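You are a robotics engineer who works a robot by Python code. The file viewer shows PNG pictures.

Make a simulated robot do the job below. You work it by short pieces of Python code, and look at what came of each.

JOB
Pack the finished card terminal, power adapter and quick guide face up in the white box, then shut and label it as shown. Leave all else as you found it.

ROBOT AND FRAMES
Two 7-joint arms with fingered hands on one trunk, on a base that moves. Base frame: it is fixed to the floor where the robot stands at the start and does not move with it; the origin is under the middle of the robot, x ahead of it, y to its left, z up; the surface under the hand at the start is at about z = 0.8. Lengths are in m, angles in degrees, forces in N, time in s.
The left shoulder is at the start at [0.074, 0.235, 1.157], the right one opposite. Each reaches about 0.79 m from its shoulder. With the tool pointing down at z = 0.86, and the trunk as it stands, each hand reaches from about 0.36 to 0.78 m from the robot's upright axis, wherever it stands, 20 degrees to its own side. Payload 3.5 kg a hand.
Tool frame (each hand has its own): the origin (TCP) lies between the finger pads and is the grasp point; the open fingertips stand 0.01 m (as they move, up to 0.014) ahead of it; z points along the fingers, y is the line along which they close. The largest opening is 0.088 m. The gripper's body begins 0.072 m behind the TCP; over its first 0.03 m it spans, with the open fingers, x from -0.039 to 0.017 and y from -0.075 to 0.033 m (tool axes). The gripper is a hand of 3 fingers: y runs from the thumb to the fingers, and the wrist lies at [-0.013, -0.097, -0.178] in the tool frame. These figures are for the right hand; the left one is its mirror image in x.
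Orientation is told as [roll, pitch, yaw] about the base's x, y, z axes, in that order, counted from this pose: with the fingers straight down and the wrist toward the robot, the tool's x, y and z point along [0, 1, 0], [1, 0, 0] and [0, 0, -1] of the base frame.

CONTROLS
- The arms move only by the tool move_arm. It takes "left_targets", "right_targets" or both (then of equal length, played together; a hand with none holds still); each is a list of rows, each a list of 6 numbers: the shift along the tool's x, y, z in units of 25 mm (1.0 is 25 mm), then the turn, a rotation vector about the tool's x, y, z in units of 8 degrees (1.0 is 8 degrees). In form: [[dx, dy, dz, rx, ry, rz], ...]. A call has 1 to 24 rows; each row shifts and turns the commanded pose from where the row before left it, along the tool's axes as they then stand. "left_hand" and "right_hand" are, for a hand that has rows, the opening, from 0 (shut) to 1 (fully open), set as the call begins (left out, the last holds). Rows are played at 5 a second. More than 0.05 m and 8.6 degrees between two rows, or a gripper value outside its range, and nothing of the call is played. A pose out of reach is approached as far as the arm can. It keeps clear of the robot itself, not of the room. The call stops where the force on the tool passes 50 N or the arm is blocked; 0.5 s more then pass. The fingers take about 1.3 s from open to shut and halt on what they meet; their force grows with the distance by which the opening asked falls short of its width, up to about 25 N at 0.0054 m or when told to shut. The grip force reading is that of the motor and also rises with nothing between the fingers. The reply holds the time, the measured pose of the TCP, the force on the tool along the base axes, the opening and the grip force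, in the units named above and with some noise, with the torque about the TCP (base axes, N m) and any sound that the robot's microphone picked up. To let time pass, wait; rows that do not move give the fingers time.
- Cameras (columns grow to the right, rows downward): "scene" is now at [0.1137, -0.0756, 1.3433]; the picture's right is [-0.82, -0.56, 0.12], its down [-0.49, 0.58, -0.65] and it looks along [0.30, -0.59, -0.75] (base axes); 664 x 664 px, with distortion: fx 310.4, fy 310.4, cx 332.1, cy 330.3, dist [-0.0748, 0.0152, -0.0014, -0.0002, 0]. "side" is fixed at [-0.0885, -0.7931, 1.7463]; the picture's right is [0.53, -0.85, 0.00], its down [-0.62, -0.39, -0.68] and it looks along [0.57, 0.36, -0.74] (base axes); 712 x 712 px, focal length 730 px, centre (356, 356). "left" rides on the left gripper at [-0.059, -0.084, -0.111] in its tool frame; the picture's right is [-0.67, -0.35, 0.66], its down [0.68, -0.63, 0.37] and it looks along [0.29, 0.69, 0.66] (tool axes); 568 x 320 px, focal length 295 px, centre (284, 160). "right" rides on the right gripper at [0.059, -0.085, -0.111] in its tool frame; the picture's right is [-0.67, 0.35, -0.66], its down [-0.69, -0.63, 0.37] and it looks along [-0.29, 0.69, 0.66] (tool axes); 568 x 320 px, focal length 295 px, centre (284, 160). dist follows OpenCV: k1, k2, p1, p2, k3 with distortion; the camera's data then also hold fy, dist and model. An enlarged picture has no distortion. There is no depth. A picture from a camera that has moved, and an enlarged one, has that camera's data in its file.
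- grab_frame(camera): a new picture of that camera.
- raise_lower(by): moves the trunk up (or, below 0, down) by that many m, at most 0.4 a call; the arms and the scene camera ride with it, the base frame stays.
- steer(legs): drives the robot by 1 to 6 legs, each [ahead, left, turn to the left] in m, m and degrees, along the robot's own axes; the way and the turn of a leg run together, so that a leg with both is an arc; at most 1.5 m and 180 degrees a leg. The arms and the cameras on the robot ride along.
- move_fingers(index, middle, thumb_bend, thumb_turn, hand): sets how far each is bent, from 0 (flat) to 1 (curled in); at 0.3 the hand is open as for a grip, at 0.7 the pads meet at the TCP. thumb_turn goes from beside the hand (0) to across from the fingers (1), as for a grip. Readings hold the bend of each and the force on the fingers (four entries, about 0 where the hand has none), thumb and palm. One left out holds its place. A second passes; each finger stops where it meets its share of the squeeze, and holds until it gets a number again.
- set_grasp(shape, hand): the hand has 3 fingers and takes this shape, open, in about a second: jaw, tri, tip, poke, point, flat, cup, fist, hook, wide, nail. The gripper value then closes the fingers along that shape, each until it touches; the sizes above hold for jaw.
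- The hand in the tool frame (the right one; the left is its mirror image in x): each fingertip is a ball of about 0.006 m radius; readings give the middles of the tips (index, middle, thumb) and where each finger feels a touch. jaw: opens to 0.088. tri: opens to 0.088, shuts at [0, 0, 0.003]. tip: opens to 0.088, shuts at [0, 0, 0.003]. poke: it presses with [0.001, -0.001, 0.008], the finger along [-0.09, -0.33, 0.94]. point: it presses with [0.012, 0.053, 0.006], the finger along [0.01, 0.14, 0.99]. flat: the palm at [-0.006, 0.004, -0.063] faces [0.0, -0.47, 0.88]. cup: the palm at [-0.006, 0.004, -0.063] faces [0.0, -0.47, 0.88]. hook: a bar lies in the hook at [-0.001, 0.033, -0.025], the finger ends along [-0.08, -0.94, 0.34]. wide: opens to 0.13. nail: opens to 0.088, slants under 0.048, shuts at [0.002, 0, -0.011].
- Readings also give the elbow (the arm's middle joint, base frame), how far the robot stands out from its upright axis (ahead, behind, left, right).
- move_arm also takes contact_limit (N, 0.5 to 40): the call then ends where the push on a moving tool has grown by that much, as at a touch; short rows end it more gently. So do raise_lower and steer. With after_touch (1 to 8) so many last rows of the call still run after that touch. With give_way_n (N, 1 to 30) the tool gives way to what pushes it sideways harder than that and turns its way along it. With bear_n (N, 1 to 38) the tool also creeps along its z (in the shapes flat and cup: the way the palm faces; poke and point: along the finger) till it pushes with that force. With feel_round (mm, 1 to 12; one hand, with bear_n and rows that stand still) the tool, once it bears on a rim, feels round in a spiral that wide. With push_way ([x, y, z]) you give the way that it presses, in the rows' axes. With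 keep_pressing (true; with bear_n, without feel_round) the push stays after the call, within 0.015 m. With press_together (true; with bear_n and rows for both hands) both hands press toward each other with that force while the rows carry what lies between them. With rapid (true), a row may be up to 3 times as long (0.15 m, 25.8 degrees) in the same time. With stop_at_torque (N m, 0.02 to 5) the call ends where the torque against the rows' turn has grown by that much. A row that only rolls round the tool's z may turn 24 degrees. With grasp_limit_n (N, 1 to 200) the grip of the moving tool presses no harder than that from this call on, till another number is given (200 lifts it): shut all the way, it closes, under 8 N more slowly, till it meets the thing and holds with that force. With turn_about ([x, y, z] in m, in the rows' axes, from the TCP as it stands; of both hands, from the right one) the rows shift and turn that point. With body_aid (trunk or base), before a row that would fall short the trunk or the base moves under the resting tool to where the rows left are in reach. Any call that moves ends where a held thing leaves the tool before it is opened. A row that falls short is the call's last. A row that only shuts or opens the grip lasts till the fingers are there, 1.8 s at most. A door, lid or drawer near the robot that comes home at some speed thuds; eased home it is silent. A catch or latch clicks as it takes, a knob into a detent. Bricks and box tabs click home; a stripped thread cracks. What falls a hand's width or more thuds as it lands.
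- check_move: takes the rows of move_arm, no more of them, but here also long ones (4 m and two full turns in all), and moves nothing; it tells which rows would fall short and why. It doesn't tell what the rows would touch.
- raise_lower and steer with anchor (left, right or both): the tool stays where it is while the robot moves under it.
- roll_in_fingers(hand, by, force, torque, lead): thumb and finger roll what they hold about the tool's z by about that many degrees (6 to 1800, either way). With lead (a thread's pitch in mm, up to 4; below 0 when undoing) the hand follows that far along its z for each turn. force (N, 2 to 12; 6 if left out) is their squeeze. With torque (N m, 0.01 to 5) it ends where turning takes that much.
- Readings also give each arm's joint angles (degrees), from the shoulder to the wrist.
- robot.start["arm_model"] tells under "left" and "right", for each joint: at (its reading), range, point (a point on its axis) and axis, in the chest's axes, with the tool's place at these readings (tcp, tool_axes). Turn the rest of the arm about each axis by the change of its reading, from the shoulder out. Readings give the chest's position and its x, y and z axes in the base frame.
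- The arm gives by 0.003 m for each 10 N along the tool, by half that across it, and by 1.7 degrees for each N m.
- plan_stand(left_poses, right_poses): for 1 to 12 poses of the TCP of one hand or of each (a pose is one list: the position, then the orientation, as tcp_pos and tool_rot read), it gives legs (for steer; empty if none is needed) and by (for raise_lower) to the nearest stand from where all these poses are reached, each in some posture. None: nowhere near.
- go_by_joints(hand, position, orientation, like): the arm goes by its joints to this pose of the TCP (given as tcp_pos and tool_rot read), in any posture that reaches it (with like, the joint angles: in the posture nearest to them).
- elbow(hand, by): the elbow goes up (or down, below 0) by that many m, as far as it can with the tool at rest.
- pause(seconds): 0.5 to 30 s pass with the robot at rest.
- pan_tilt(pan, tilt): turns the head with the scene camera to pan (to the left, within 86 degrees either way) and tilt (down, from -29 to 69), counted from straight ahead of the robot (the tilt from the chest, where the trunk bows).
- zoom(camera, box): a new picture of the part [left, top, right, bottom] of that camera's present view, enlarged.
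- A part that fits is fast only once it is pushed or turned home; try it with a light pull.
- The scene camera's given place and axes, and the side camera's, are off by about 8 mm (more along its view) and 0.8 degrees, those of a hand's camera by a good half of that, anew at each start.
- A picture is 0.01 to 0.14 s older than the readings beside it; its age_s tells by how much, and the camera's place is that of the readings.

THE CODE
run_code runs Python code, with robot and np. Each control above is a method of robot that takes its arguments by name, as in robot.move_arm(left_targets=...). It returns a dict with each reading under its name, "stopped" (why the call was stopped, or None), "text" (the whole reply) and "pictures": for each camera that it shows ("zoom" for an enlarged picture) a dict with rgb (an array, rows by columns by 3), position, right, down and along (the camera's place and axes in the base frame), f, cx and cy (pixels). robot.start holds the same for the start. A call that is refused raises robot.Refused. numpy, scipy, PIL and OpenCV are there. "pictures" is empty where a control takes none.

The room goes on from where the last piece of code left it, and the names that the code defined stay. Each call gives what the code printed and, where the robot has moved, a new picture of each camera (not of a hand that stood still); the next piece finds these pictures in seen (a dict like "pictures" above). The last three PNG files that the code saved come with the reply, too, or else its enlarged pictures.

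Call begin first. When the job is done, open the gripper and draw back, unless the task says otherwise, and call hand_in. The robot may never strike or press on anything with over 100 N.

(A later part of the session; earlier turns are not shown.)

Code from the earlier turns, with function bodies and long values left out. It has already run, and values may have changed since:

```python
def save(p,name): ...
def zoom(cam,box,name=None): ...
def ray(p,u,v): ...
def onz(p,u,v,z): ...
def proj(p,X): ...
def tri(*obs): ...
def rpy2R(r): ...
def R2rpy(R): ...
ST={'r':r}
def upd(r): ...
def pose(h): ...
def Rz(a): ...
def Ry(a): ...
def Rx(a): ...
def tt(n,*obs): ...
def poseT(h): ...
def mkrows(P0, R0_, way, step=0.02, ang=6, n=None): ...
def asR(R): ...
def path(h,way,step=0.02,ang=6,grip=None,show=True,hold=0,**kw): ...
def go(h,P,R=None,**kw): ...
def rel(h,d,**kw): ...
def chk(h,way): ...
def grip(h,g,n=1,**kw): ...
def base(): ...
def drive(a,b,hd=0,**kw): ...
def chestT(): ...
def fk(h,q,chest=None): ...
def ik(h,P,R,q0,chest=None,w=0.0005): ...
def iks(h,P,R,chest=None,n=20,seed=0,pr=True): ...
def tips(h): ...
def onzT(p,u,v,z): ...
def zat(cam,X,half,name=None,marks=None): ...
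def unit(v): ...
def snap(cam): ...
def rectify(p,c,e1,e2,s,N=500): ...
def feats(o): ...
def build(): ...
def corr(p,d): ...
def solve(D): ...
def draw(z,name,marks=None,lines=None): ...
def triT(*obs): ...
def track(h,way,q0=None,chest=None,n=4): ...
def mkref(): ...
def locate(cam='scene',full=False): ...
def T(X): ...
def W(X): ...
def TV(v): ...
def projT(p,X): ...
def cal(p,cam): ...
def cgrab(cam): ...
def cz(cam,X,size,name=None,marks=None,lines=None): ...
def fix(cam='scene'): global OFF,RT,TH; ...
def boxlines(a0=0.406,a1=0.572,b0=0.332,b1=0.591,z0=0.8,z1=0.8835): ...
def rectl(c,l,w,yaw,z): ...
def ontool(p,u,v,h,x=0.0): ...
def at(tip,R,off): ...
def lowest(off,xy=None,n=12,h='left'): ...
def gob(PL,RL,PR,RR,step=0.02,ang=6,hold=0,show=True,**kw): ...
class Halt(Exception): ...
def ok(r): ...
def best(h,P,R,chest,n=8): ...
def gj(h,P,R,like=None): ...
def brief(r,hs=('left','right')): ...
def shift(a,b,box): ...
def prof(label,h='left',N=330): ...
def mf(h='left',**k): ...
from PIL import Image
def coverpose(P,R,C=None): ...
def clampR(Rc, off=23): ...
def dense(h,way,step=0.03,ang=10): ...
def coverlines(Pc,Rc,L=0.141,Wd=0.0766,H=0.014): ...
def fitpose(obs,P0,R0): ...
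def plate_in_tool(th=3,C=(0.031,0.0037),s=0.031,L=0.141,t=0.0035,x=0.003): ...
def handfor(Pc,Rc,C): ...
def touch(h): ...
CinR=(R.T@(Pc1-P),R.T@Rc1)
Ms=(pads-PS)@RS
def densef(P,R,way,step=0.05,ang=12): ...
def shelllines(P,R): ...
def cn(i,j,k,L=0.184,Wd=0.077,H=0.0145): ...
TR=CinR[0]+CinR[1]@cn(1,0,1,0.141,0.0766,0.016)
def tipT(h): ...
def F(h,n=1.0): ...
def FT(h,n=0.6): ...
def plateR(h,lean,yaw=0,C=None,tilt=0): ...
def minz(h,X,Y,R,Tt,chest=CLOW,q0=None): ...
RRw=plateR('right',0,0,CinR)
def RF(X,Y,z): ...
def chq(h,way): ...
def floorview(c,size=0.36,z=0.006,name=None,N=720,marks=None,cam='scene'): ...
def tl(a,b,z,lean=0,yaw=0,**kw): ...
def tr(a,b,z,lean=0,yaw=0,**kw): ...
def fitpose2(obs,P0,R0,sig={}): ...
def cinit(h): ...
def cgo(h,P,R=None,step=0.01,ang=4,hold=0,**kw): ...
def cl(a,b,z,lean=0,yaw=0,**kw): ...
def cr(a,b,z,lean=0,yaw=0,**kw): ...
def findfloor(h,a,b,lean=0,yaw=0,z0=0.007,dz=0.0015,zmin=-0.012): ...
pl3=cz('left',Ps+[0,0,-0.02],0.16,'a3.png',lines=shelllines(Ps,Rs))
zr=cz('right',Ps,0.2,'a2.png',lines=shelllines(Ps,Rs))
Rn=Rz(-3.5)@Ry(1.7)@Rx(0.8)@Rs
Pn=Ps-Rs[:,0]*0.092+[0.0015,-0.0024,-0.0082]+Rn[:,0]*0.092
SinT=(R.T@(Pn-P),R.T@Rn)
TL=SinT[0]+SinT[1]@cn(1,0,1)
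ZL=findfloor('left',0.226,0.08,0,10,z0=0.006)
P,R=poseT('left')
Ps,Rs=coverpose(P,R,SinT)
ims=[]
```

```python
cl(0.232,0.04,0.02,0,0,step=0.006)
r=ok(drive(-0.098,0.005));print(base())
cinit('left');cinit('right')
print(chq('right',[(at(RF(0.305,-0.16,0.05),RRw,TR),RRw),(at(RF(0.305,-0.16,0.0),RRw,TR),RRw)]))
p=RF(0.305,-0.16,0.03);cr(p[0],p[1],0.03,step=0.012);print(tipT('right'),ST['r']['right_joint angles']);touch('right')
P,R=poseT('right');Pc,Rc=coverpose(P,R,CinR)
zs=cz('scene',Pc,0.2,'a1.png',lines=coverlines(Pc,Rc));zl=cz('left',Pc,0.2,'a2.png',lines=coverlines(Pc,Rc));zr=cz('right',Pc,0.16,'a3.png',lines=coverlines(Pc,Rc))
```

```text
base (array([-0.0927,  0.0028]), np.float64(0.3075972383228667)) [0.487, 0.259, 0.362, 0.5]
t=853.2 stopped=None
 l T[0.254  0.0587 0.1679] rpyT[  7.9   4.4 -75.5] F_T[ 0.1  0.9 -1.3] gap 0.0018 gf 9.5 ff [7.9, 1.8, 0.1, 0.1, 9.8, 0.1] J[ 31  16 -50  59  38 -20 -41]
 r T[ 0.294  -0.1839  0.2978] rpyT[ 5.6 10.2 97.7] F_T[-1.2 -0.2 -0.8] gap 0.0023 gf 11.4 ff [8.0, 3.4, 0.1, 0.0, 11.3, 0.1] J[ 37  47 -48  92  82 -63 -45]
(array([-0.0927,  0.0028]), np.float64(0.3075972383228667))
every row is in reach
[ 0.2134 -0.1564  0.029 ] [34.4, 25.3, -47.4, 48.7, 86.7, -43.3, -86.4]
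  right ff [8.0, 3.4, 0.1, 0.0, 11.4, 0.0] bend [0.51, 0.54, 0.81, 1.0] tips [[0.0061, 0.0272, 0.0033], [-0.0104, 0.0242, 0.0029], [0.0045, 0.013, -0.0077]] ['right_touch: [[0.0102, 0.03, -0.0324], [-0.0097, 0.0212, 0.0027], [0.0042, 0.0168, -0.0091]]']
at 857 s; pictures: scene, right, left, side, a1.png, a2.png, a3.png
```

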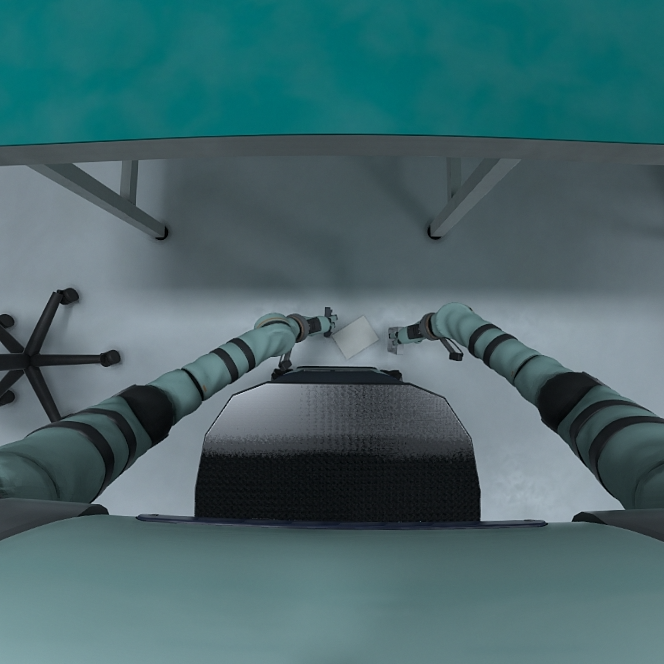

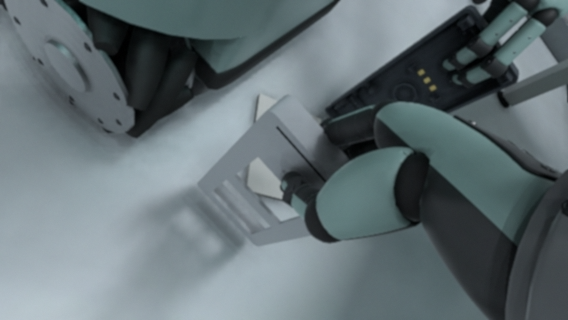

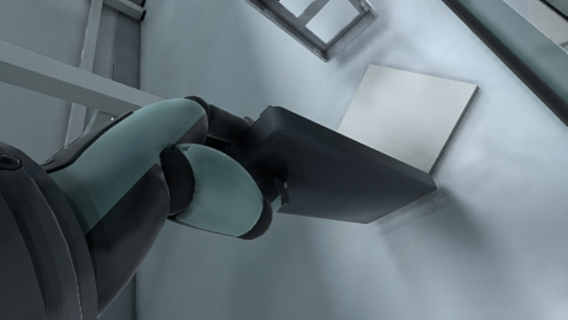

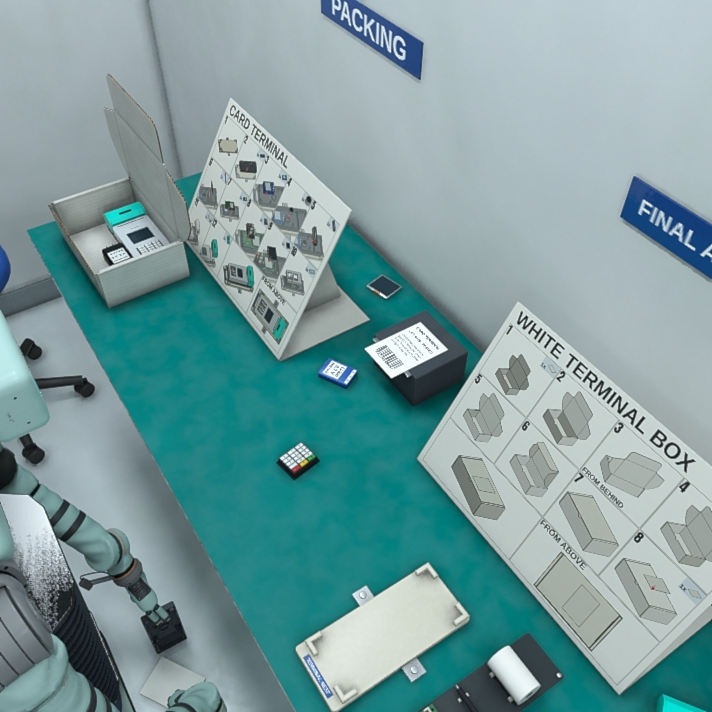

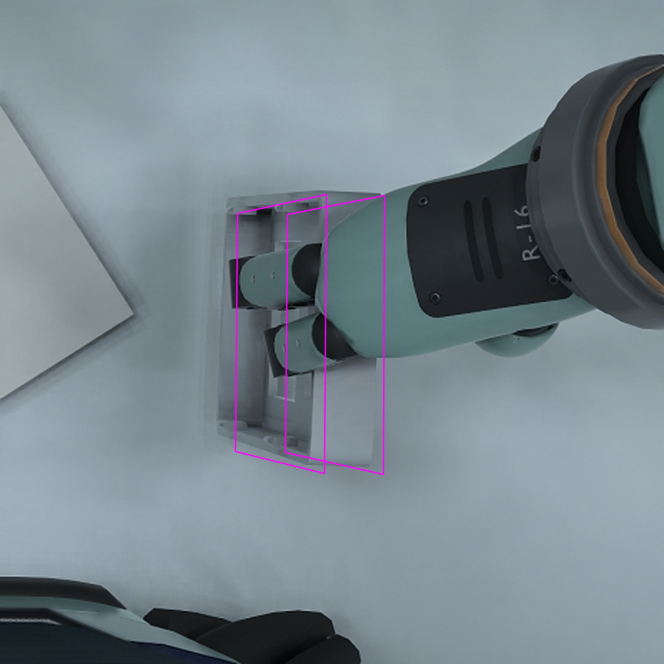

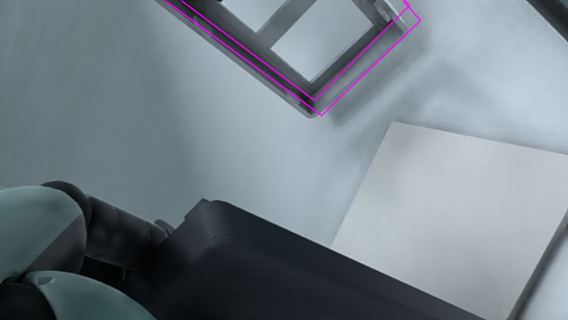

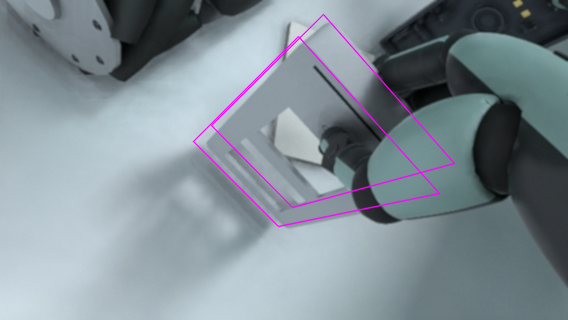

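```python
Rn=Rz(-2.1)@Ry(-1.5)@Rc;Pn=Pc-Rc[:,0]*0.0705+[0.003,0,0]+Rn[:,0]*0.0705
CinR=(R.T@(Pn-P),R.T@Rn);TR=CinR[0]+CinR[1]@cn(1,0,1,0.141,0.0766,0.016);print(TR)
ZR=findfloor('right',0.21,-0.148,0,0,z0=0.009,zmin=-0.004);print(ZR,ST['r']['right_joint angles'])
cr(0.21,-0.148,ZR+0.003);print(tipT('right'),FT('right'));touch('right')
zr=cz('right',tipT('right'),0.1,'a3.png')
im,toT,toP=floorview([0.22,-0.055],0.26,N=520,name='a1.png',marks=[tipT('left'),tipT('right')])
```

```text
[-0.0162  0.0522  0.1023]
0.009 [ 0.2098 -0.148   0.0082] [-0.01 -1.39  0.6 ] 11.4
0.0075 [ 0.2117 -0.1479  0.0064] [-0.42  0.19  0.  ] 11.4
0.006 [ 0.2093 -0.1493  0.0057] [ 0.27 -0.81  0.9 ] 11.3
0.0045 [ 0.2105 -0.1487  0.0037] [ 0.01 -0.49 -0.1 ] 11.4
0.003 [ 0.2103 -0.1485  0.0023] [-0.97 -0.51  1.5 ] 11.4
0.0035000000000000005 [39.9, 15.5, -43.0, 27.1, 94.1, -44.0, -103.9]
[ 0.2106 -0.1486  0.0051] (array([-0.7931,  0.5109,  0.3   ]), array([-0.0138, -0.0176,  0.02  ]), [8.0, 3.4, 0.0, 0.0, 11.4, 0.1])
  right ff [8.0, 3.4, 0.0, 0.0, 11.4, 0.1] bend [0.51, 0.54, 0.81, 1.0] tips [[0.0061, 0.0272, 0.0033], [-0.0104, 0.0242, 0.0029], [0.0045, 0.013, -0.0077]] ['right_touch: [[0.0107, 0.0298, -0.0331], [-0.0103, 0.0209, 0.0031], [0.0038, 0.0161, -0.0083]]']
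at 866 s; pictures: scene, right, side, a3.png, a1.png
```

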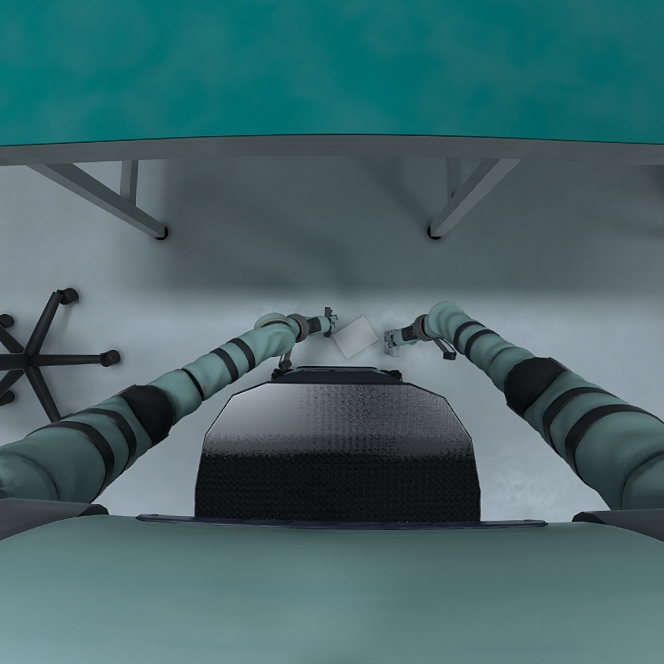

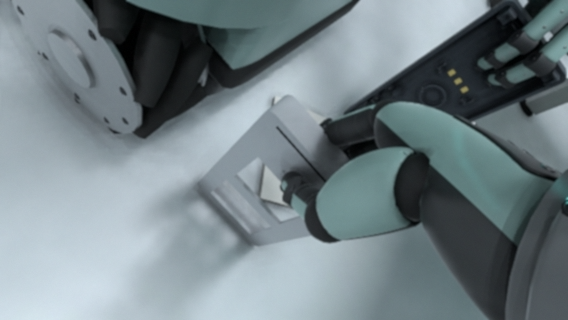

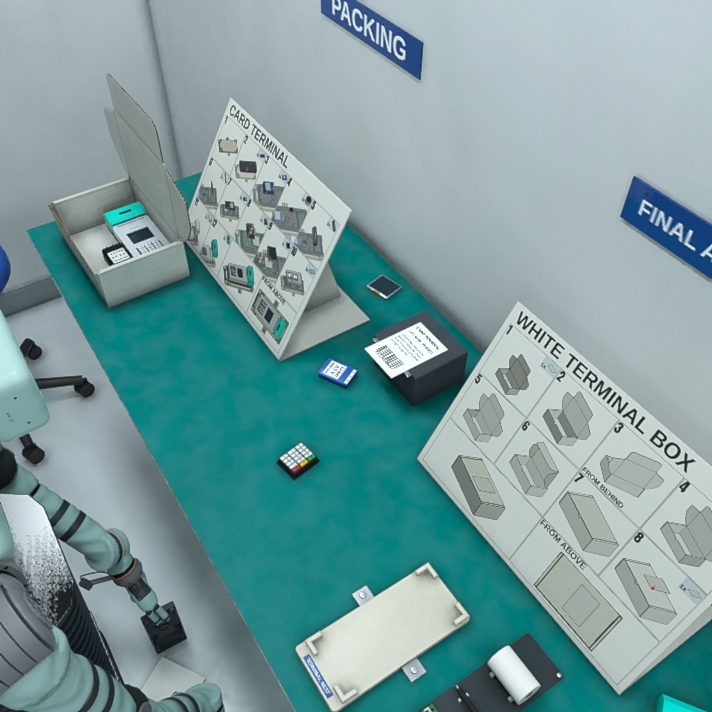

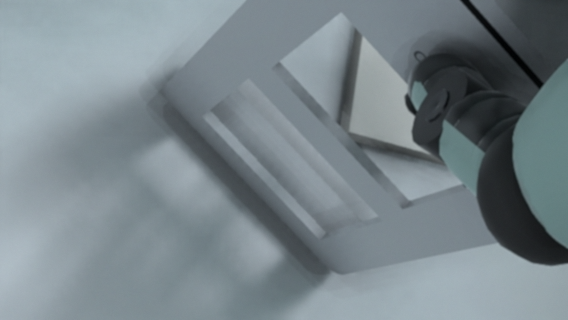

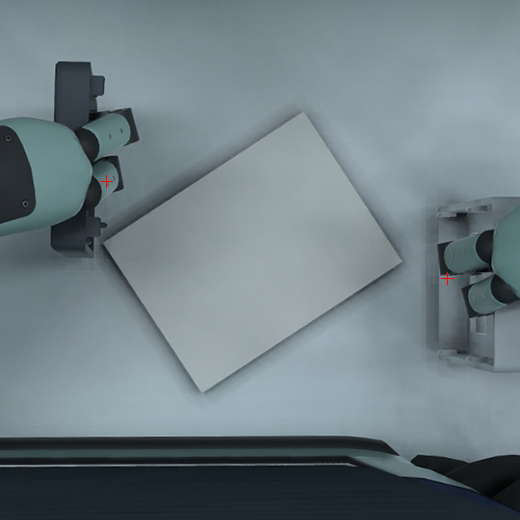

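```python
F0=np.mean([FT('right')[0] for i in range(2)],0)
for zt in (0.003,0.0015,0.0):
    cr(0.21,-0.148,zt);f,tq,ff=FT('right');print(zt,tipT('right'),(f-F0).round(1),ff[4])
    if f[2]-F0[2]>2.5: break
ZR=zt+(f[2]-F0[2])/3000;print('ZR',ZR)
cr(0.21,-0.148,ZR+0.003)
ZL=findfloor('left',0.222,0.035,0,0,z0=0.005);print('ZL',ZL)
cl(0.222,0.035,ZL+0.003)
cr(0.21,-0.127,ZR+0.003,step=0.003);cl(0.222,0.016,ZL+0.003,step=0.003)
print(tipT('left'),tipT('right'),ST['r']['left_finger forces'],ST['r']['right_finger forces'])
ims=[floorview([0.24,-0.055],0.26,N=400)[0]]
B=np.array([0.219,-0.127])
for psi in (12,21):
    D=B+0.1495*np.array([np.sin(np.radians(psi)),np.cos(np.radians(psi))])
    r=cl(D[0]-0.0065,D[1]-0.006,ZL+0.003,step=0.003,hold=2);f=TV(r['left_wrist_force']);print(tipT('left'),f.round(1),r['left_finger forces'],r['right_finger forces'])
    ims.append(floorview([0.24,-0.055],0.26,N=400)[0])
    if f[2]>1.5: break
Image.fromarray(np.hstack(ims)).save('a1.png')
```

```text
0.003 [ 0.2088 -0.1493  0.0025] [ 0.6 -0.9  0.1] 11.3
0.0015 [ 0.21   -0.1494  0.0011] [ 0.4 -0.4  0.2] 11.7
0.0 [ 0.2113 -0.1486 -0.0006] [-1.4 -1.4  7.2] 13.2
ZR 0.0023999999999999985
0.005 [0.2212 0.0347 0.004 ] [ 0.11 -1.77 -0.4 ] 9.7
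0.0035 [0.2224 0.0356 0.003 ] [-0.72 -1.17 -1.5 ] 9.8
0.002 [0.222  0.0339 0.0021] [-0.36 -1.22 -0.6 ] 9.8
0.0005 [ 0.2206  0.0352 -0.0004] [-1.67 -1.5   4.9 ] 10.5
ZL 0.0021333333333333317
[0.2204 0.0179 0.0024] [ 0.2103 -0.1288  0.0047] [8.3, 1.7, 0.1, 0.0, 10.6, 0.1] [8.3, 3.5, 0.0, 0.0, 12.0, 0.0]
[0.2424 0.0141 0.0047] [ 0.1  0.9 -0.6] [8.4, 2.2, 0.0, 0.1, 11.0, 0.0] [8.6, 3.3, 0.0, 0.0, 12.3, 0.0]
[0.2658 0.0062 0.0057] [0.4 0.3 0.9] [7.3, 2.0, 0.0, 0.1, 9.4, 0.0] [8.6, 3.6, 0.1, 0.0, 12.5, 0.1]
at 887 s; pictures: scene, right, left, side, a1.png
```

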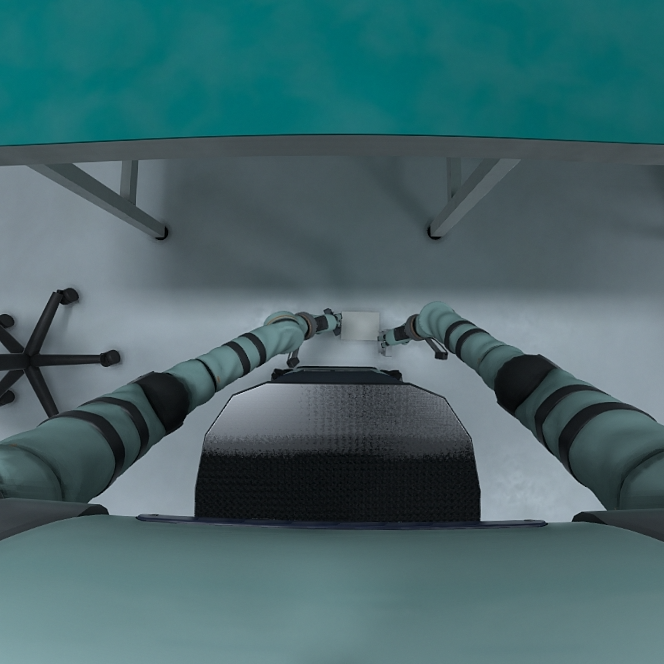

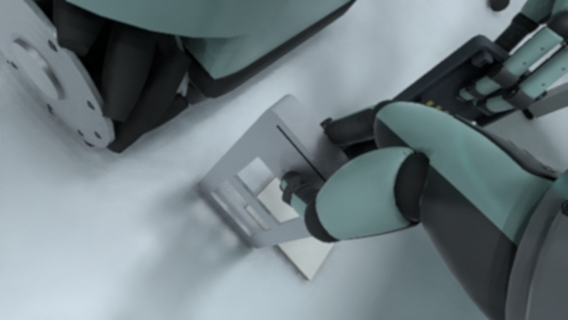

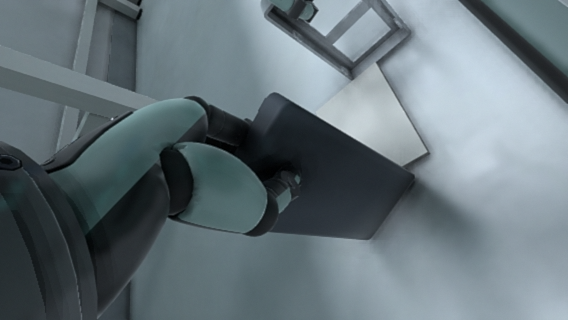

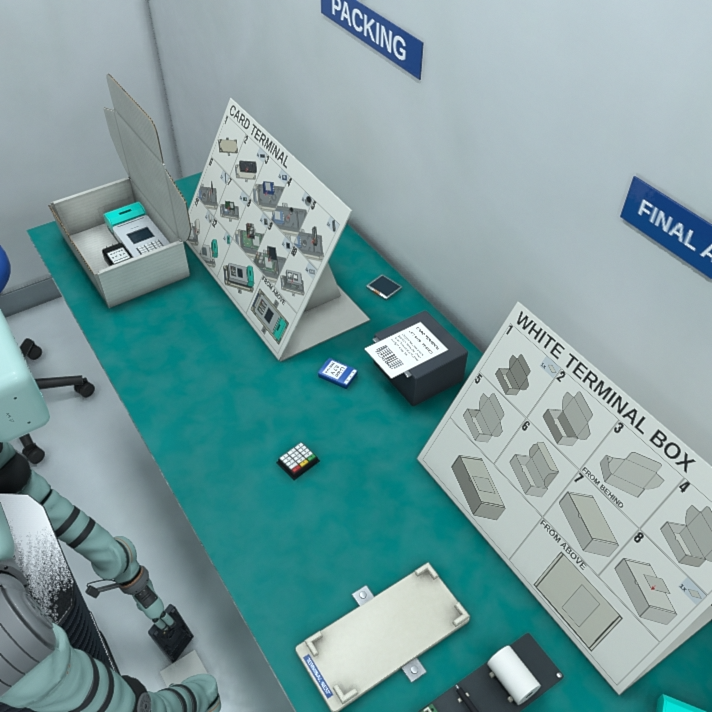

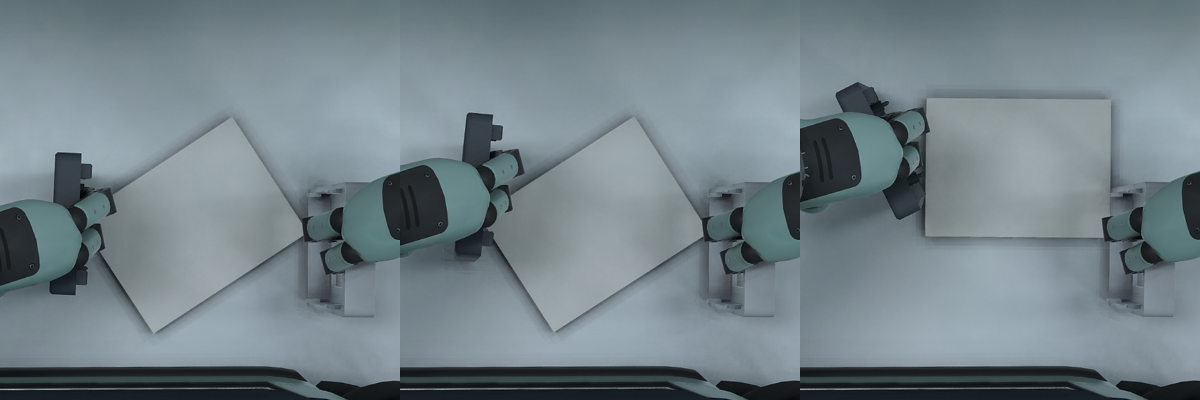

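```python
touch('left')
cl(0.262,0.016,0.022,step=0.005);touch('left')
P,R=poseT('left');Ps,Rs=coverpose(P,R,SinT)
pl3=cz('left',Ps+[0,0,-0.02],0.16,'a3.png',lines=shelllines(Ps,Rs))
zs=cz('scene',Ps,0.2,'a1.png',lines=shelllines(Ps,Rs));zd=cz('side',Ps,0.22,'a2.png',lines=shelllines(Ps,Rs))
```

```text
left ff [7.3, 2.0, 0.0, 0.1, 9.4, 0.0] bend [0.53, 0.56, 0.81, 1.0] tips [[-0.005, 0.0249, 0.0031], [0.0086, 0.0214, 0.0025], [-0.0065, 0.0135, -0.0069]] ['left_touch: [[-0.0088, 0.0291, -0.0351], [0.0086, 0.0182, 0.0034], [-0.0054, 0.0164, -0.0081]]']
  left ff [8.4, 0.5, 0.1, 0.1, 9.0, 0.1] bend [0.52, 0.49, 0.83, 1.0] tips [[-0.0044, 0.0264, 0.0027], [0.0102, 0.0301, 0.003], [-0.0042, 0.0134, -0.0074]] ['left_touch: [[-0.0043, 0.023, 0.0033], [0.0094, 0.0246, 0.0037], [-0.0037, 0.0184, -0.008]]']
at 888 s; pictures: scene, left, side, a3.png, a1.png, a2.png
```

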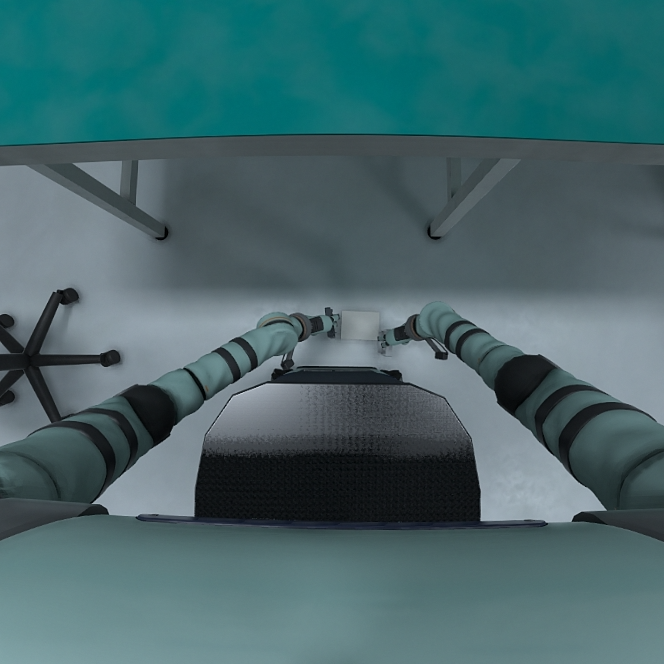

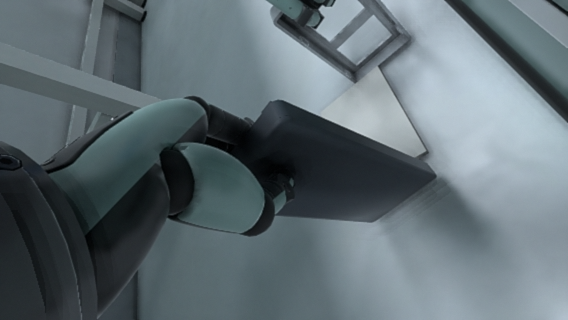

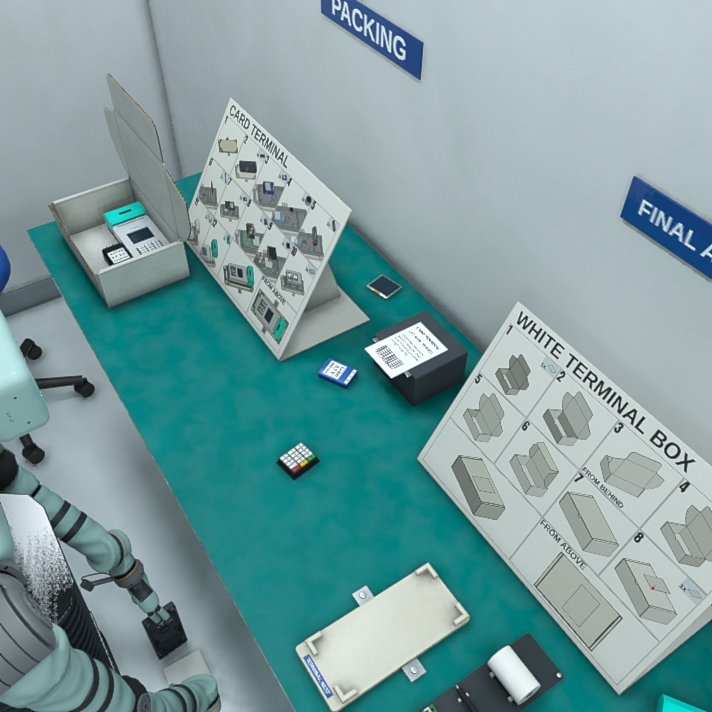

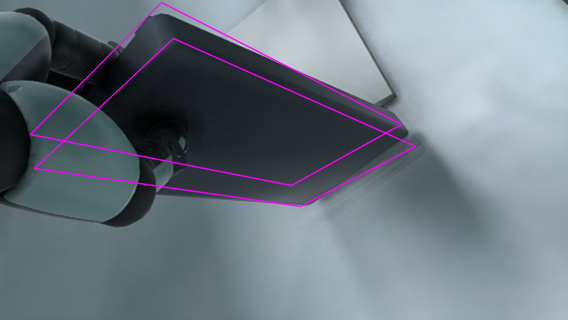

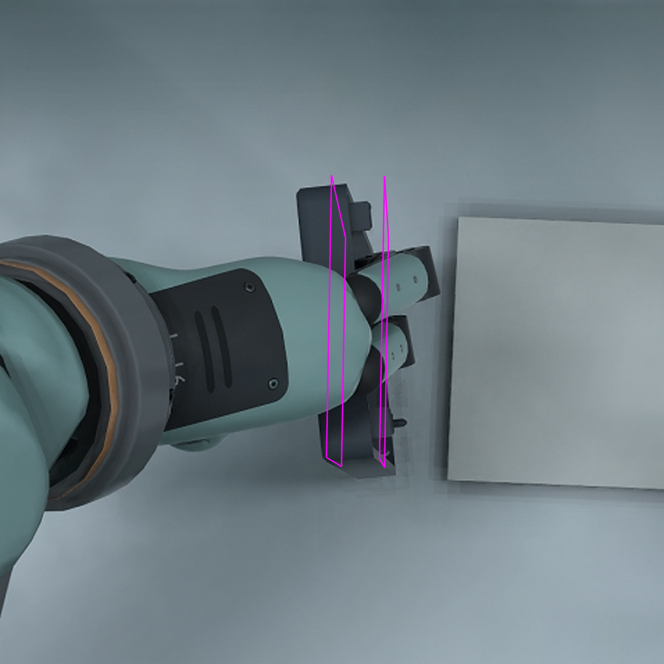

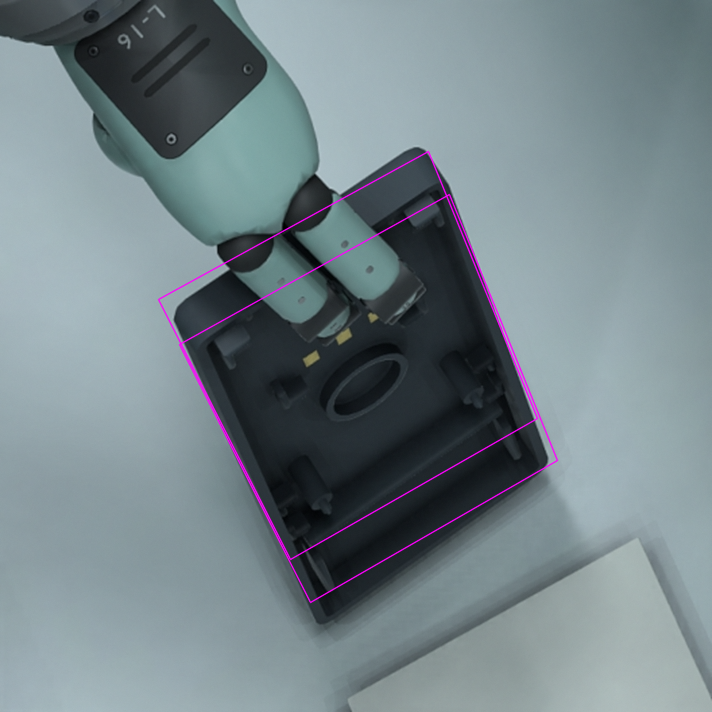

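```python
Rn=Rz(6)@Ry(1.0)@Rx(-1.7)@Rs;Pn=Ps-Rs[:,0]*0.092+[-0.0007,0.0035,0]+Rn[:,0]*0.092
SinT=(R.T@(Pn-P),R.T@Rn);TL=SinT[0]+SinT[1]@cn(1,0,1);print(TL)
cr(0.21,-0.145,0.012,step=0.004);cr(0.208,-0.148,0.025);cl(0.208,0.02,0.025)
r=ok(drive(-0.039,0.003));print(base());cinit('left');cinit('right')
im,toT,toP=floorview([0.26,-0.07],0.24,N=600,name='a1.png',marks=[tipT('left'),tipT('right')]);touch('left');touch('right')
P,R=poseT('left');Ps,Rs=coverpose(P,R,SinT);zs=cz('scene',Ps,0.2,'a2.png',lines=shelllines(Ps,Rs))
P,R=poseT('right');Pc,Rc=coverpose(P,R,CinR);zs=cz('scene',Pc,0.2,'a3.png',lines=coverlines(Pc,Rc))
```

```text
[-0.0259  0.0499  0.1429]
base (array([-0.0384,  0.004 ]), np.float64(-0.09240276167713546)) [0.4, 0.252, 0.37, 0.392]
t=892.8 stopped=None
 l T[0.2581 0.0559 0.1733] rpyT[  9.3   5.9 -81.2] F_T[ 0.9  0.3 -0.6] gap 0.0013 gf 9.2 ff [8.5, 0.6, 0.0, 0.1, 9.0, 0.0] J[ 24  16 -50  66  29 -23 -39]
 r T[ 0.2639 -0.1815  0.1346] rpyT[ 7.4 10.  99.7] F_T[ 0.4 -0.   0.1] gap 0.0030 gf 11.5 ff [8.3, 3.9, 0.1, 0.0, 12.0, 0.0] J[ 35  23 -47  45  86 -45 -88]
(array([-0.0384,  0.004 ]), np.float64(-0.09240276167713546))
  left ff [8.5, 0.6, 0.0, 0.1, 9.0, 0.0] bend [0.52, 0.49, 0.83, 1.0] tips [[-0.0044, 0.0264, 0.0027], [0.0102, 0.0301, 0.003], [-0.0042, 0.0134, -0.0074]] ['left_touch: [[-0.0035, 0.0229, 0.0037], [0.0103, 0.023, 0.0039], [-0.0039, 0.0179, -0.0087]]']
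  right ff [8.3, 3.9, 0.1, 0.0, 12.0, 0.0] bend [0.51, 0.54, 0.81, 1.0] tips [[0.0061, 0.0272, 0.0033], [-0.0104, 0.0242, 0.0029], [0.0054, 0.0134, -0.0083]] ['right_touch: [[0.01, 0.0298, -0.0326], [-0.0105, 0.0217, 0.0024], [0.005, 0.0166, -0.0091]]']
at 893 s; pictures: scene, right, left, side, a1.png, a2.png, a3.png
```

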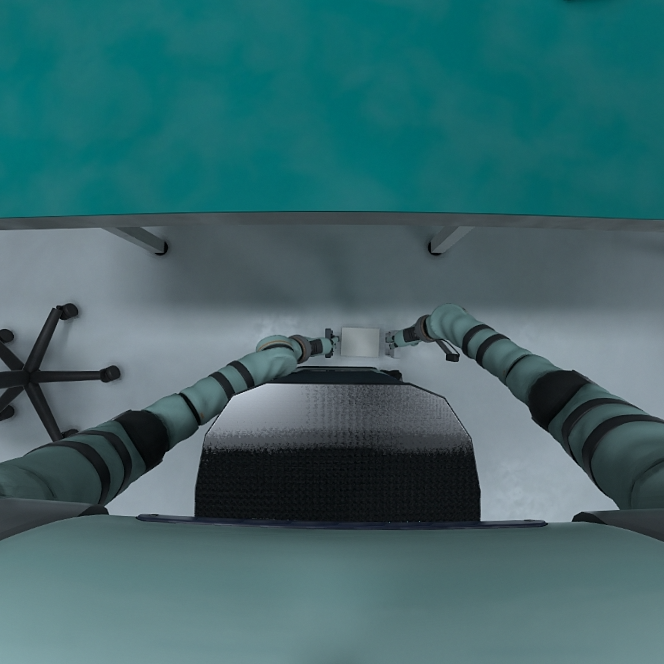

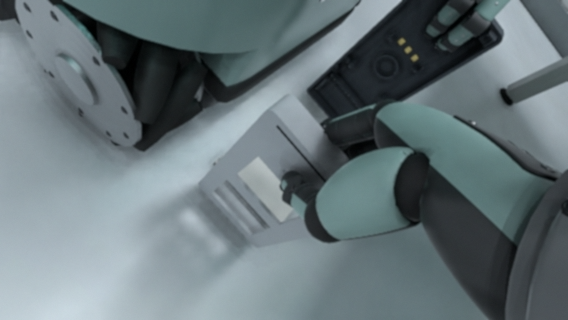

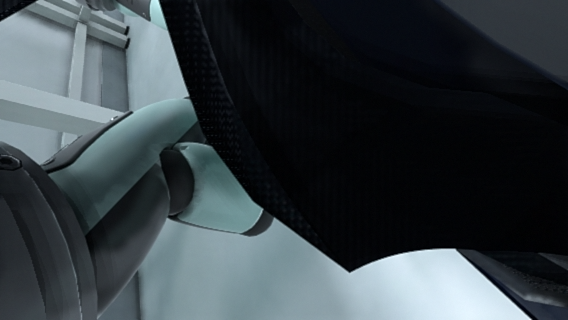

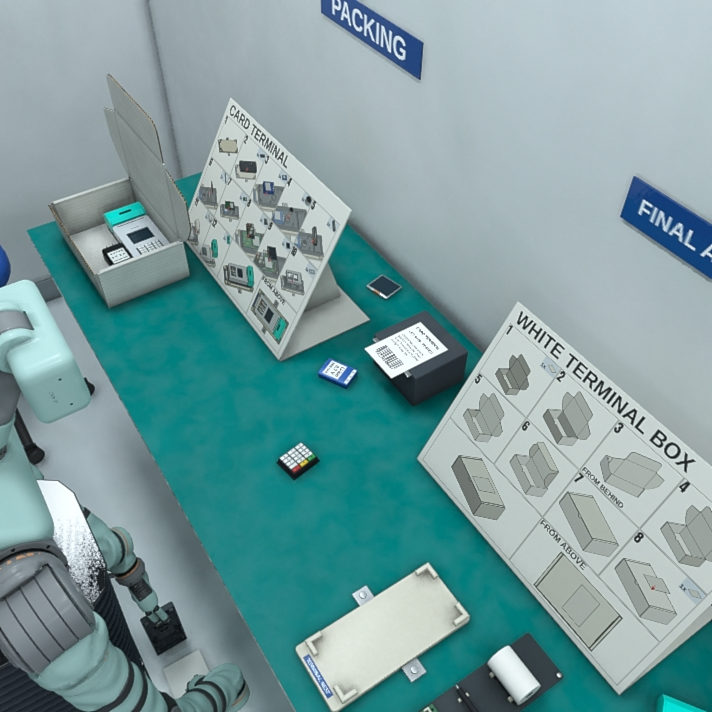

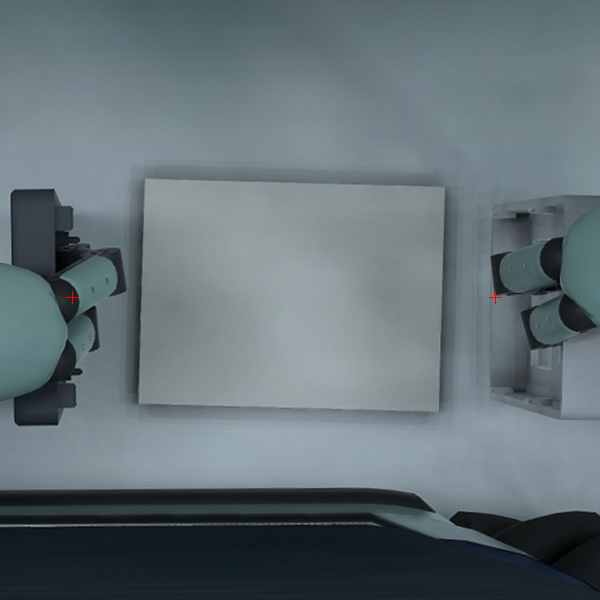

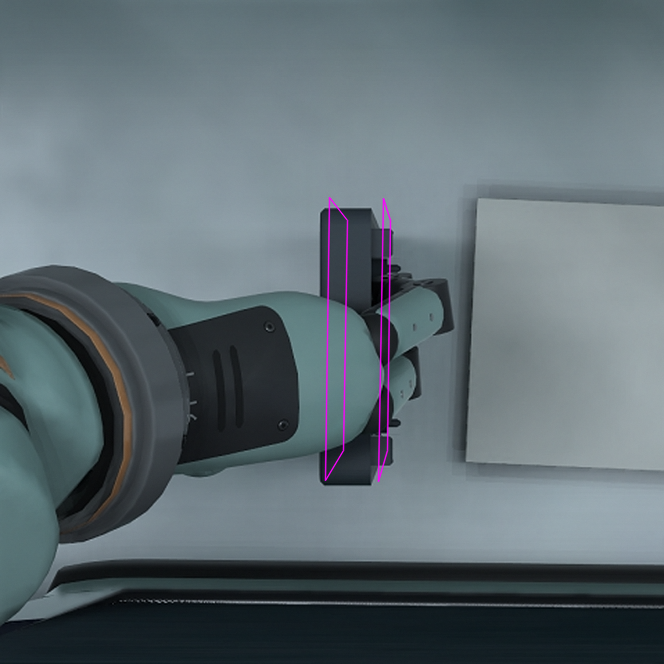

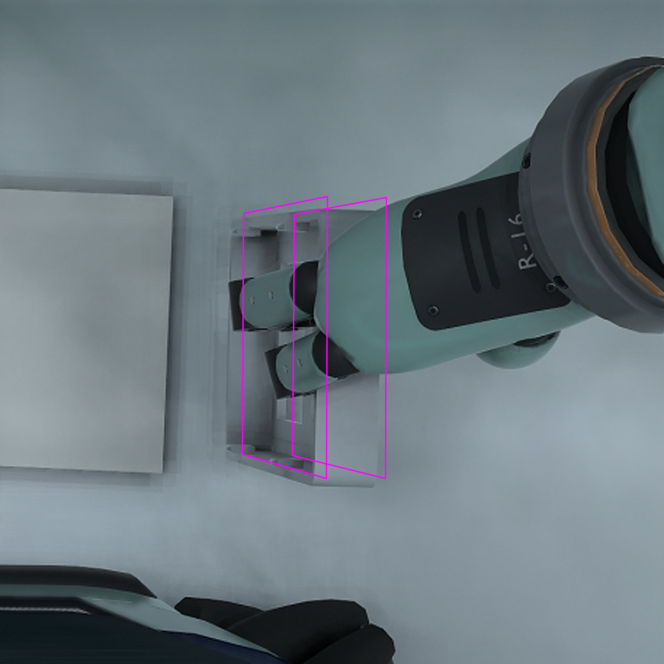

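```python
print('cam',T(seen['left']['position'])-np.r_[base()[0],0],T(seen['right']['position'])-np.r_[base()[0],0])
G0=np.array([toT(u,v) for u,v in [(146,179),(445,187),(439,411),(140,404)]])+[0.001,-0.0033];GC=G0.mean(0);print(G0,GC)
cl(0.295,0.02,0.03,0,-11,step=0.008);cr(0.262,-0.15,0.03,0,-11)
tb=GC-(Rz(12)@[0.315,-0.075,0])[:2]
r=ok(drive(tb[0],tb[1],12));print(base());cinit('left');cinit('right')
cl(GC[0],GC[1]+0.085,0.025,0,-1.4);cr(GC[0],GC[1]-0.082,0.025,0,-1.4)
im,toT,toP=floorview(GC,0.24,N=600,name='a1.png',marks=[tipT('left'),tipT('right')]);touch('left');touch('right')
for h in ('left','right'): print('cam',Rz(-base()[1])@(T(cgrab(h)['position'])-np.r_[base()[0],0]))
```

```text
cam [0.2087 0.1124 0.2813] [ 0.2685 -0.2536  0.2661]
[[ 0.3092 -0.0119]
 [ 0.306  -0.1315]
 [ 0.2164 -0.1291]
 [ 0.2192 -0.0095]] [ 0.2627 -0.0705]
base (array([-0.0719, -0.0605]), np.float64(12.807597238322865)) [0.385, 0.261, 0.381, 0.41]
t=897.1 stopped=None
 l T[0.2567 0.0627 0.1802] rpyT[  8.9   5.8 -79.7] F_T[0.4 0.6 0.1] gap 0.0013 gf 9.0 ff [8.4, 0.6, 0.0, 0.0, 8.9, 0.1] J[ 38  22 -64  64  47 -24 -46]
 r T[ 0.2677 -0.179   0.143 ] rpyT[  7.3  10.  101.1] F_T[-0.4  0.1  0.4] gap 0.0030 gf 11.5 ff [8.3, 3.7, 0.1, 0.0, 12.0, 0.0] J[ 31  26 -45  52  84 -40 -79]
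(array([-0.0719, -0.0605]), np.float64(12.807597238322865))
  left ff [8.6, 0.6, 0.0, 0.0, 9.0, 0.0] bend [0.52, 0.49, 0.83, 1.0] tips [[-0.0044, 0.0264, 0.0027], [0.0102, 0.0301, 0.003], [-0.0025, 0.0139, -0.0078]] ['left_touch: [[-0.0038, 0.0226, 0.003], [0.0094, 0.0255, 0.004], [-0.0046, 0.0176, -0.008]]']
  right ff [8.2, 3.6, 0.0, 0.0, 12.0, 0.0] bend [0.51, 0.54, 0.81, 1.0] tips [[0.0061, 0.0272, 0.0033], [-0.0104, 0.0242, 0.0029], [0.0054, 0.0134, -0.0083]] ['right_touch: [[0.0099, 0.0296, -0.0331], [-0.0096, 0.0213, 0.0027], [0.0047, 0.017, -0.009]]']
cam [0.2789 0.117  0.2904]
cam [ 0.2502 -0.2628  0.2708]
at 899 s; pictures: scene, right, left, side, a1.png
```

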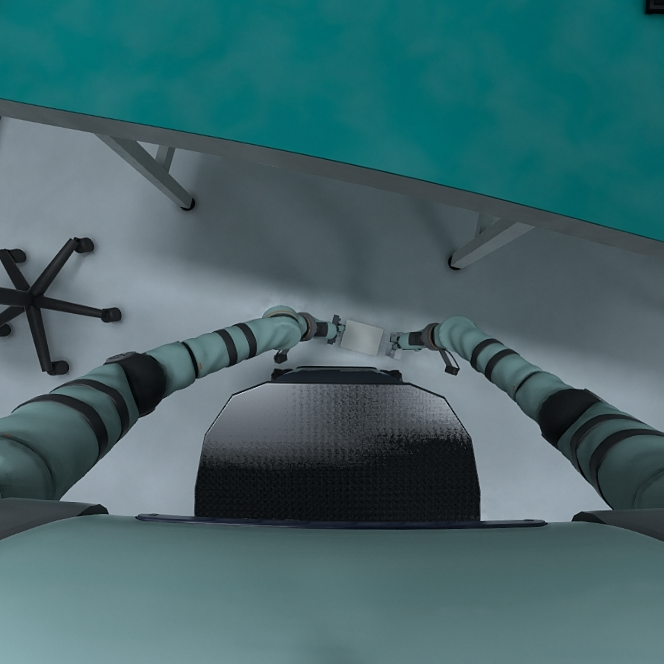

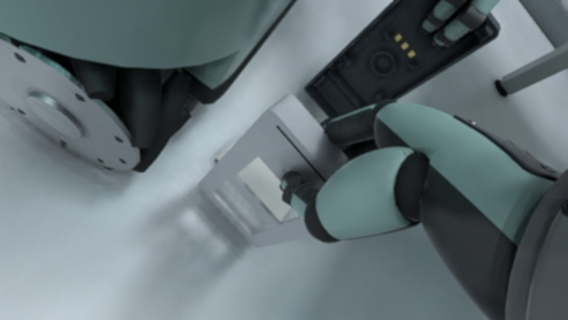

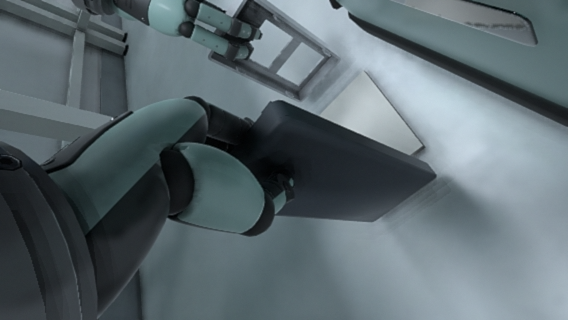

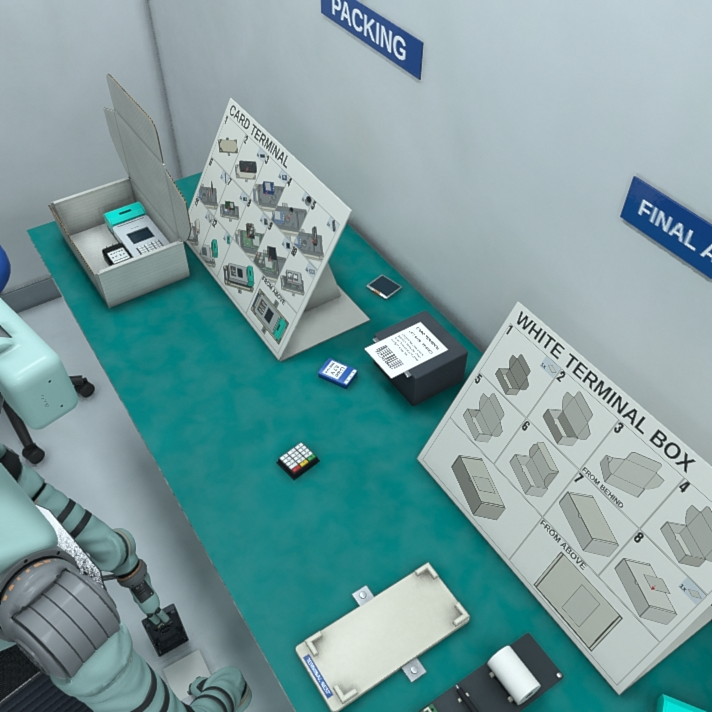

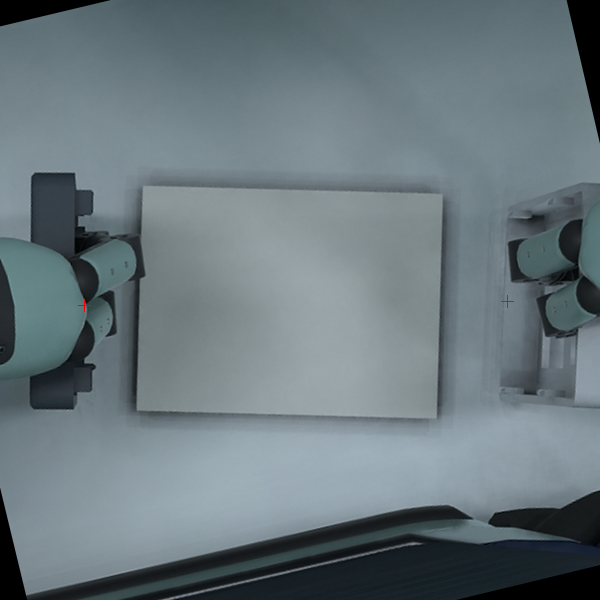

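```python
GY=-1.5;eL=GC[1]+0.0607;eR=GC[1]-0.0593
ZL=findfloor('left',GC[0]+0.001,eL+0.008,0,GY,z0=0.005);cl(GC[0]+0.001,eL+0.008,ZL+0.003,0,GY)
ZR=findfloor('right',GC[0]-0.001,eR-0.008,0,GY,z0=0.005);cr(GC[0]-0.001,eR-0.008,ZR+0.003,0,GY)
print(ZL,ZR)
def FT2(n=1.0):
    r=upd(robot.pause(seconds=n));return np.array([np.r_[TV(r[h+'_wrist_force']),TV(r[h+'_torque']),r[h+'_finger forces'][4]] for h in ('left','right')])
Q0=(FT2()+FT2())/2;print(Q0.round(2))
cl(GC[0]+0.001,eL,ZL+0.0025,0,GY,step=0.002);cr(GC[0]-0.001,eR,ZR+0.0025,0,GY,step=0.002)
print(tipT('left'),tipT('right'));print((FT2()-Q0).round(2))
im,toT,toP=floorview(GC,0.2,N=600,name='a1.png',marks=[tipT('left'),tipT('right')])
cz('left',tipT('right'),0.07,'a2.png');cz('right',tipT('left')+[-0.025,0,0],0.07,'a3.png');
```

```text
0.005 [ 0.2651 -0.0011  0.0047] [0.43 0.15 0.  ] 9.1
0.0035 [ 0.2653 -0.0006  0.0029] [ 0.11 -0.11  2.1 ] 9.4
0.005 [ 0.2606 -0.1369  0.0049] [ 1.02 -0.29 -0.3 ] 11.9
0.0035 [ 0.2613 -0.138   0.0028] [ 0.23  0.44 -1.2 ] 12.0
0.002 [ 0.2602 -0.1376  0.0015] [ 1.03 -0.07  0.8 ] 12.2
0.0005 [ 0.2601 -0.1373  0.001 ] [ 0.45 -0.01  4.9 ] 12.8
0.0042 0.0021333333333333317
[[-0.47 -0.17 -0.45  0.05 -0.02 -0.02  9.15]
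 [ 0.14  0.29 -0.4  -0.02 -0.01 -0.01 12.1 ]]
[ 0.2641 -0.0089  0.0069] [ 0.2605 -0.1291  0.0038]
[[ 0.61  0.34 -0.75 -0.   -0.01 -0.02  0.05]
 [ 0.03 -0.43  0.    0.03  0.01  0.01  0.2 ]]
at 917 s; pictures: scene, right, left, side, a1.png, a2.png, a3.png
```

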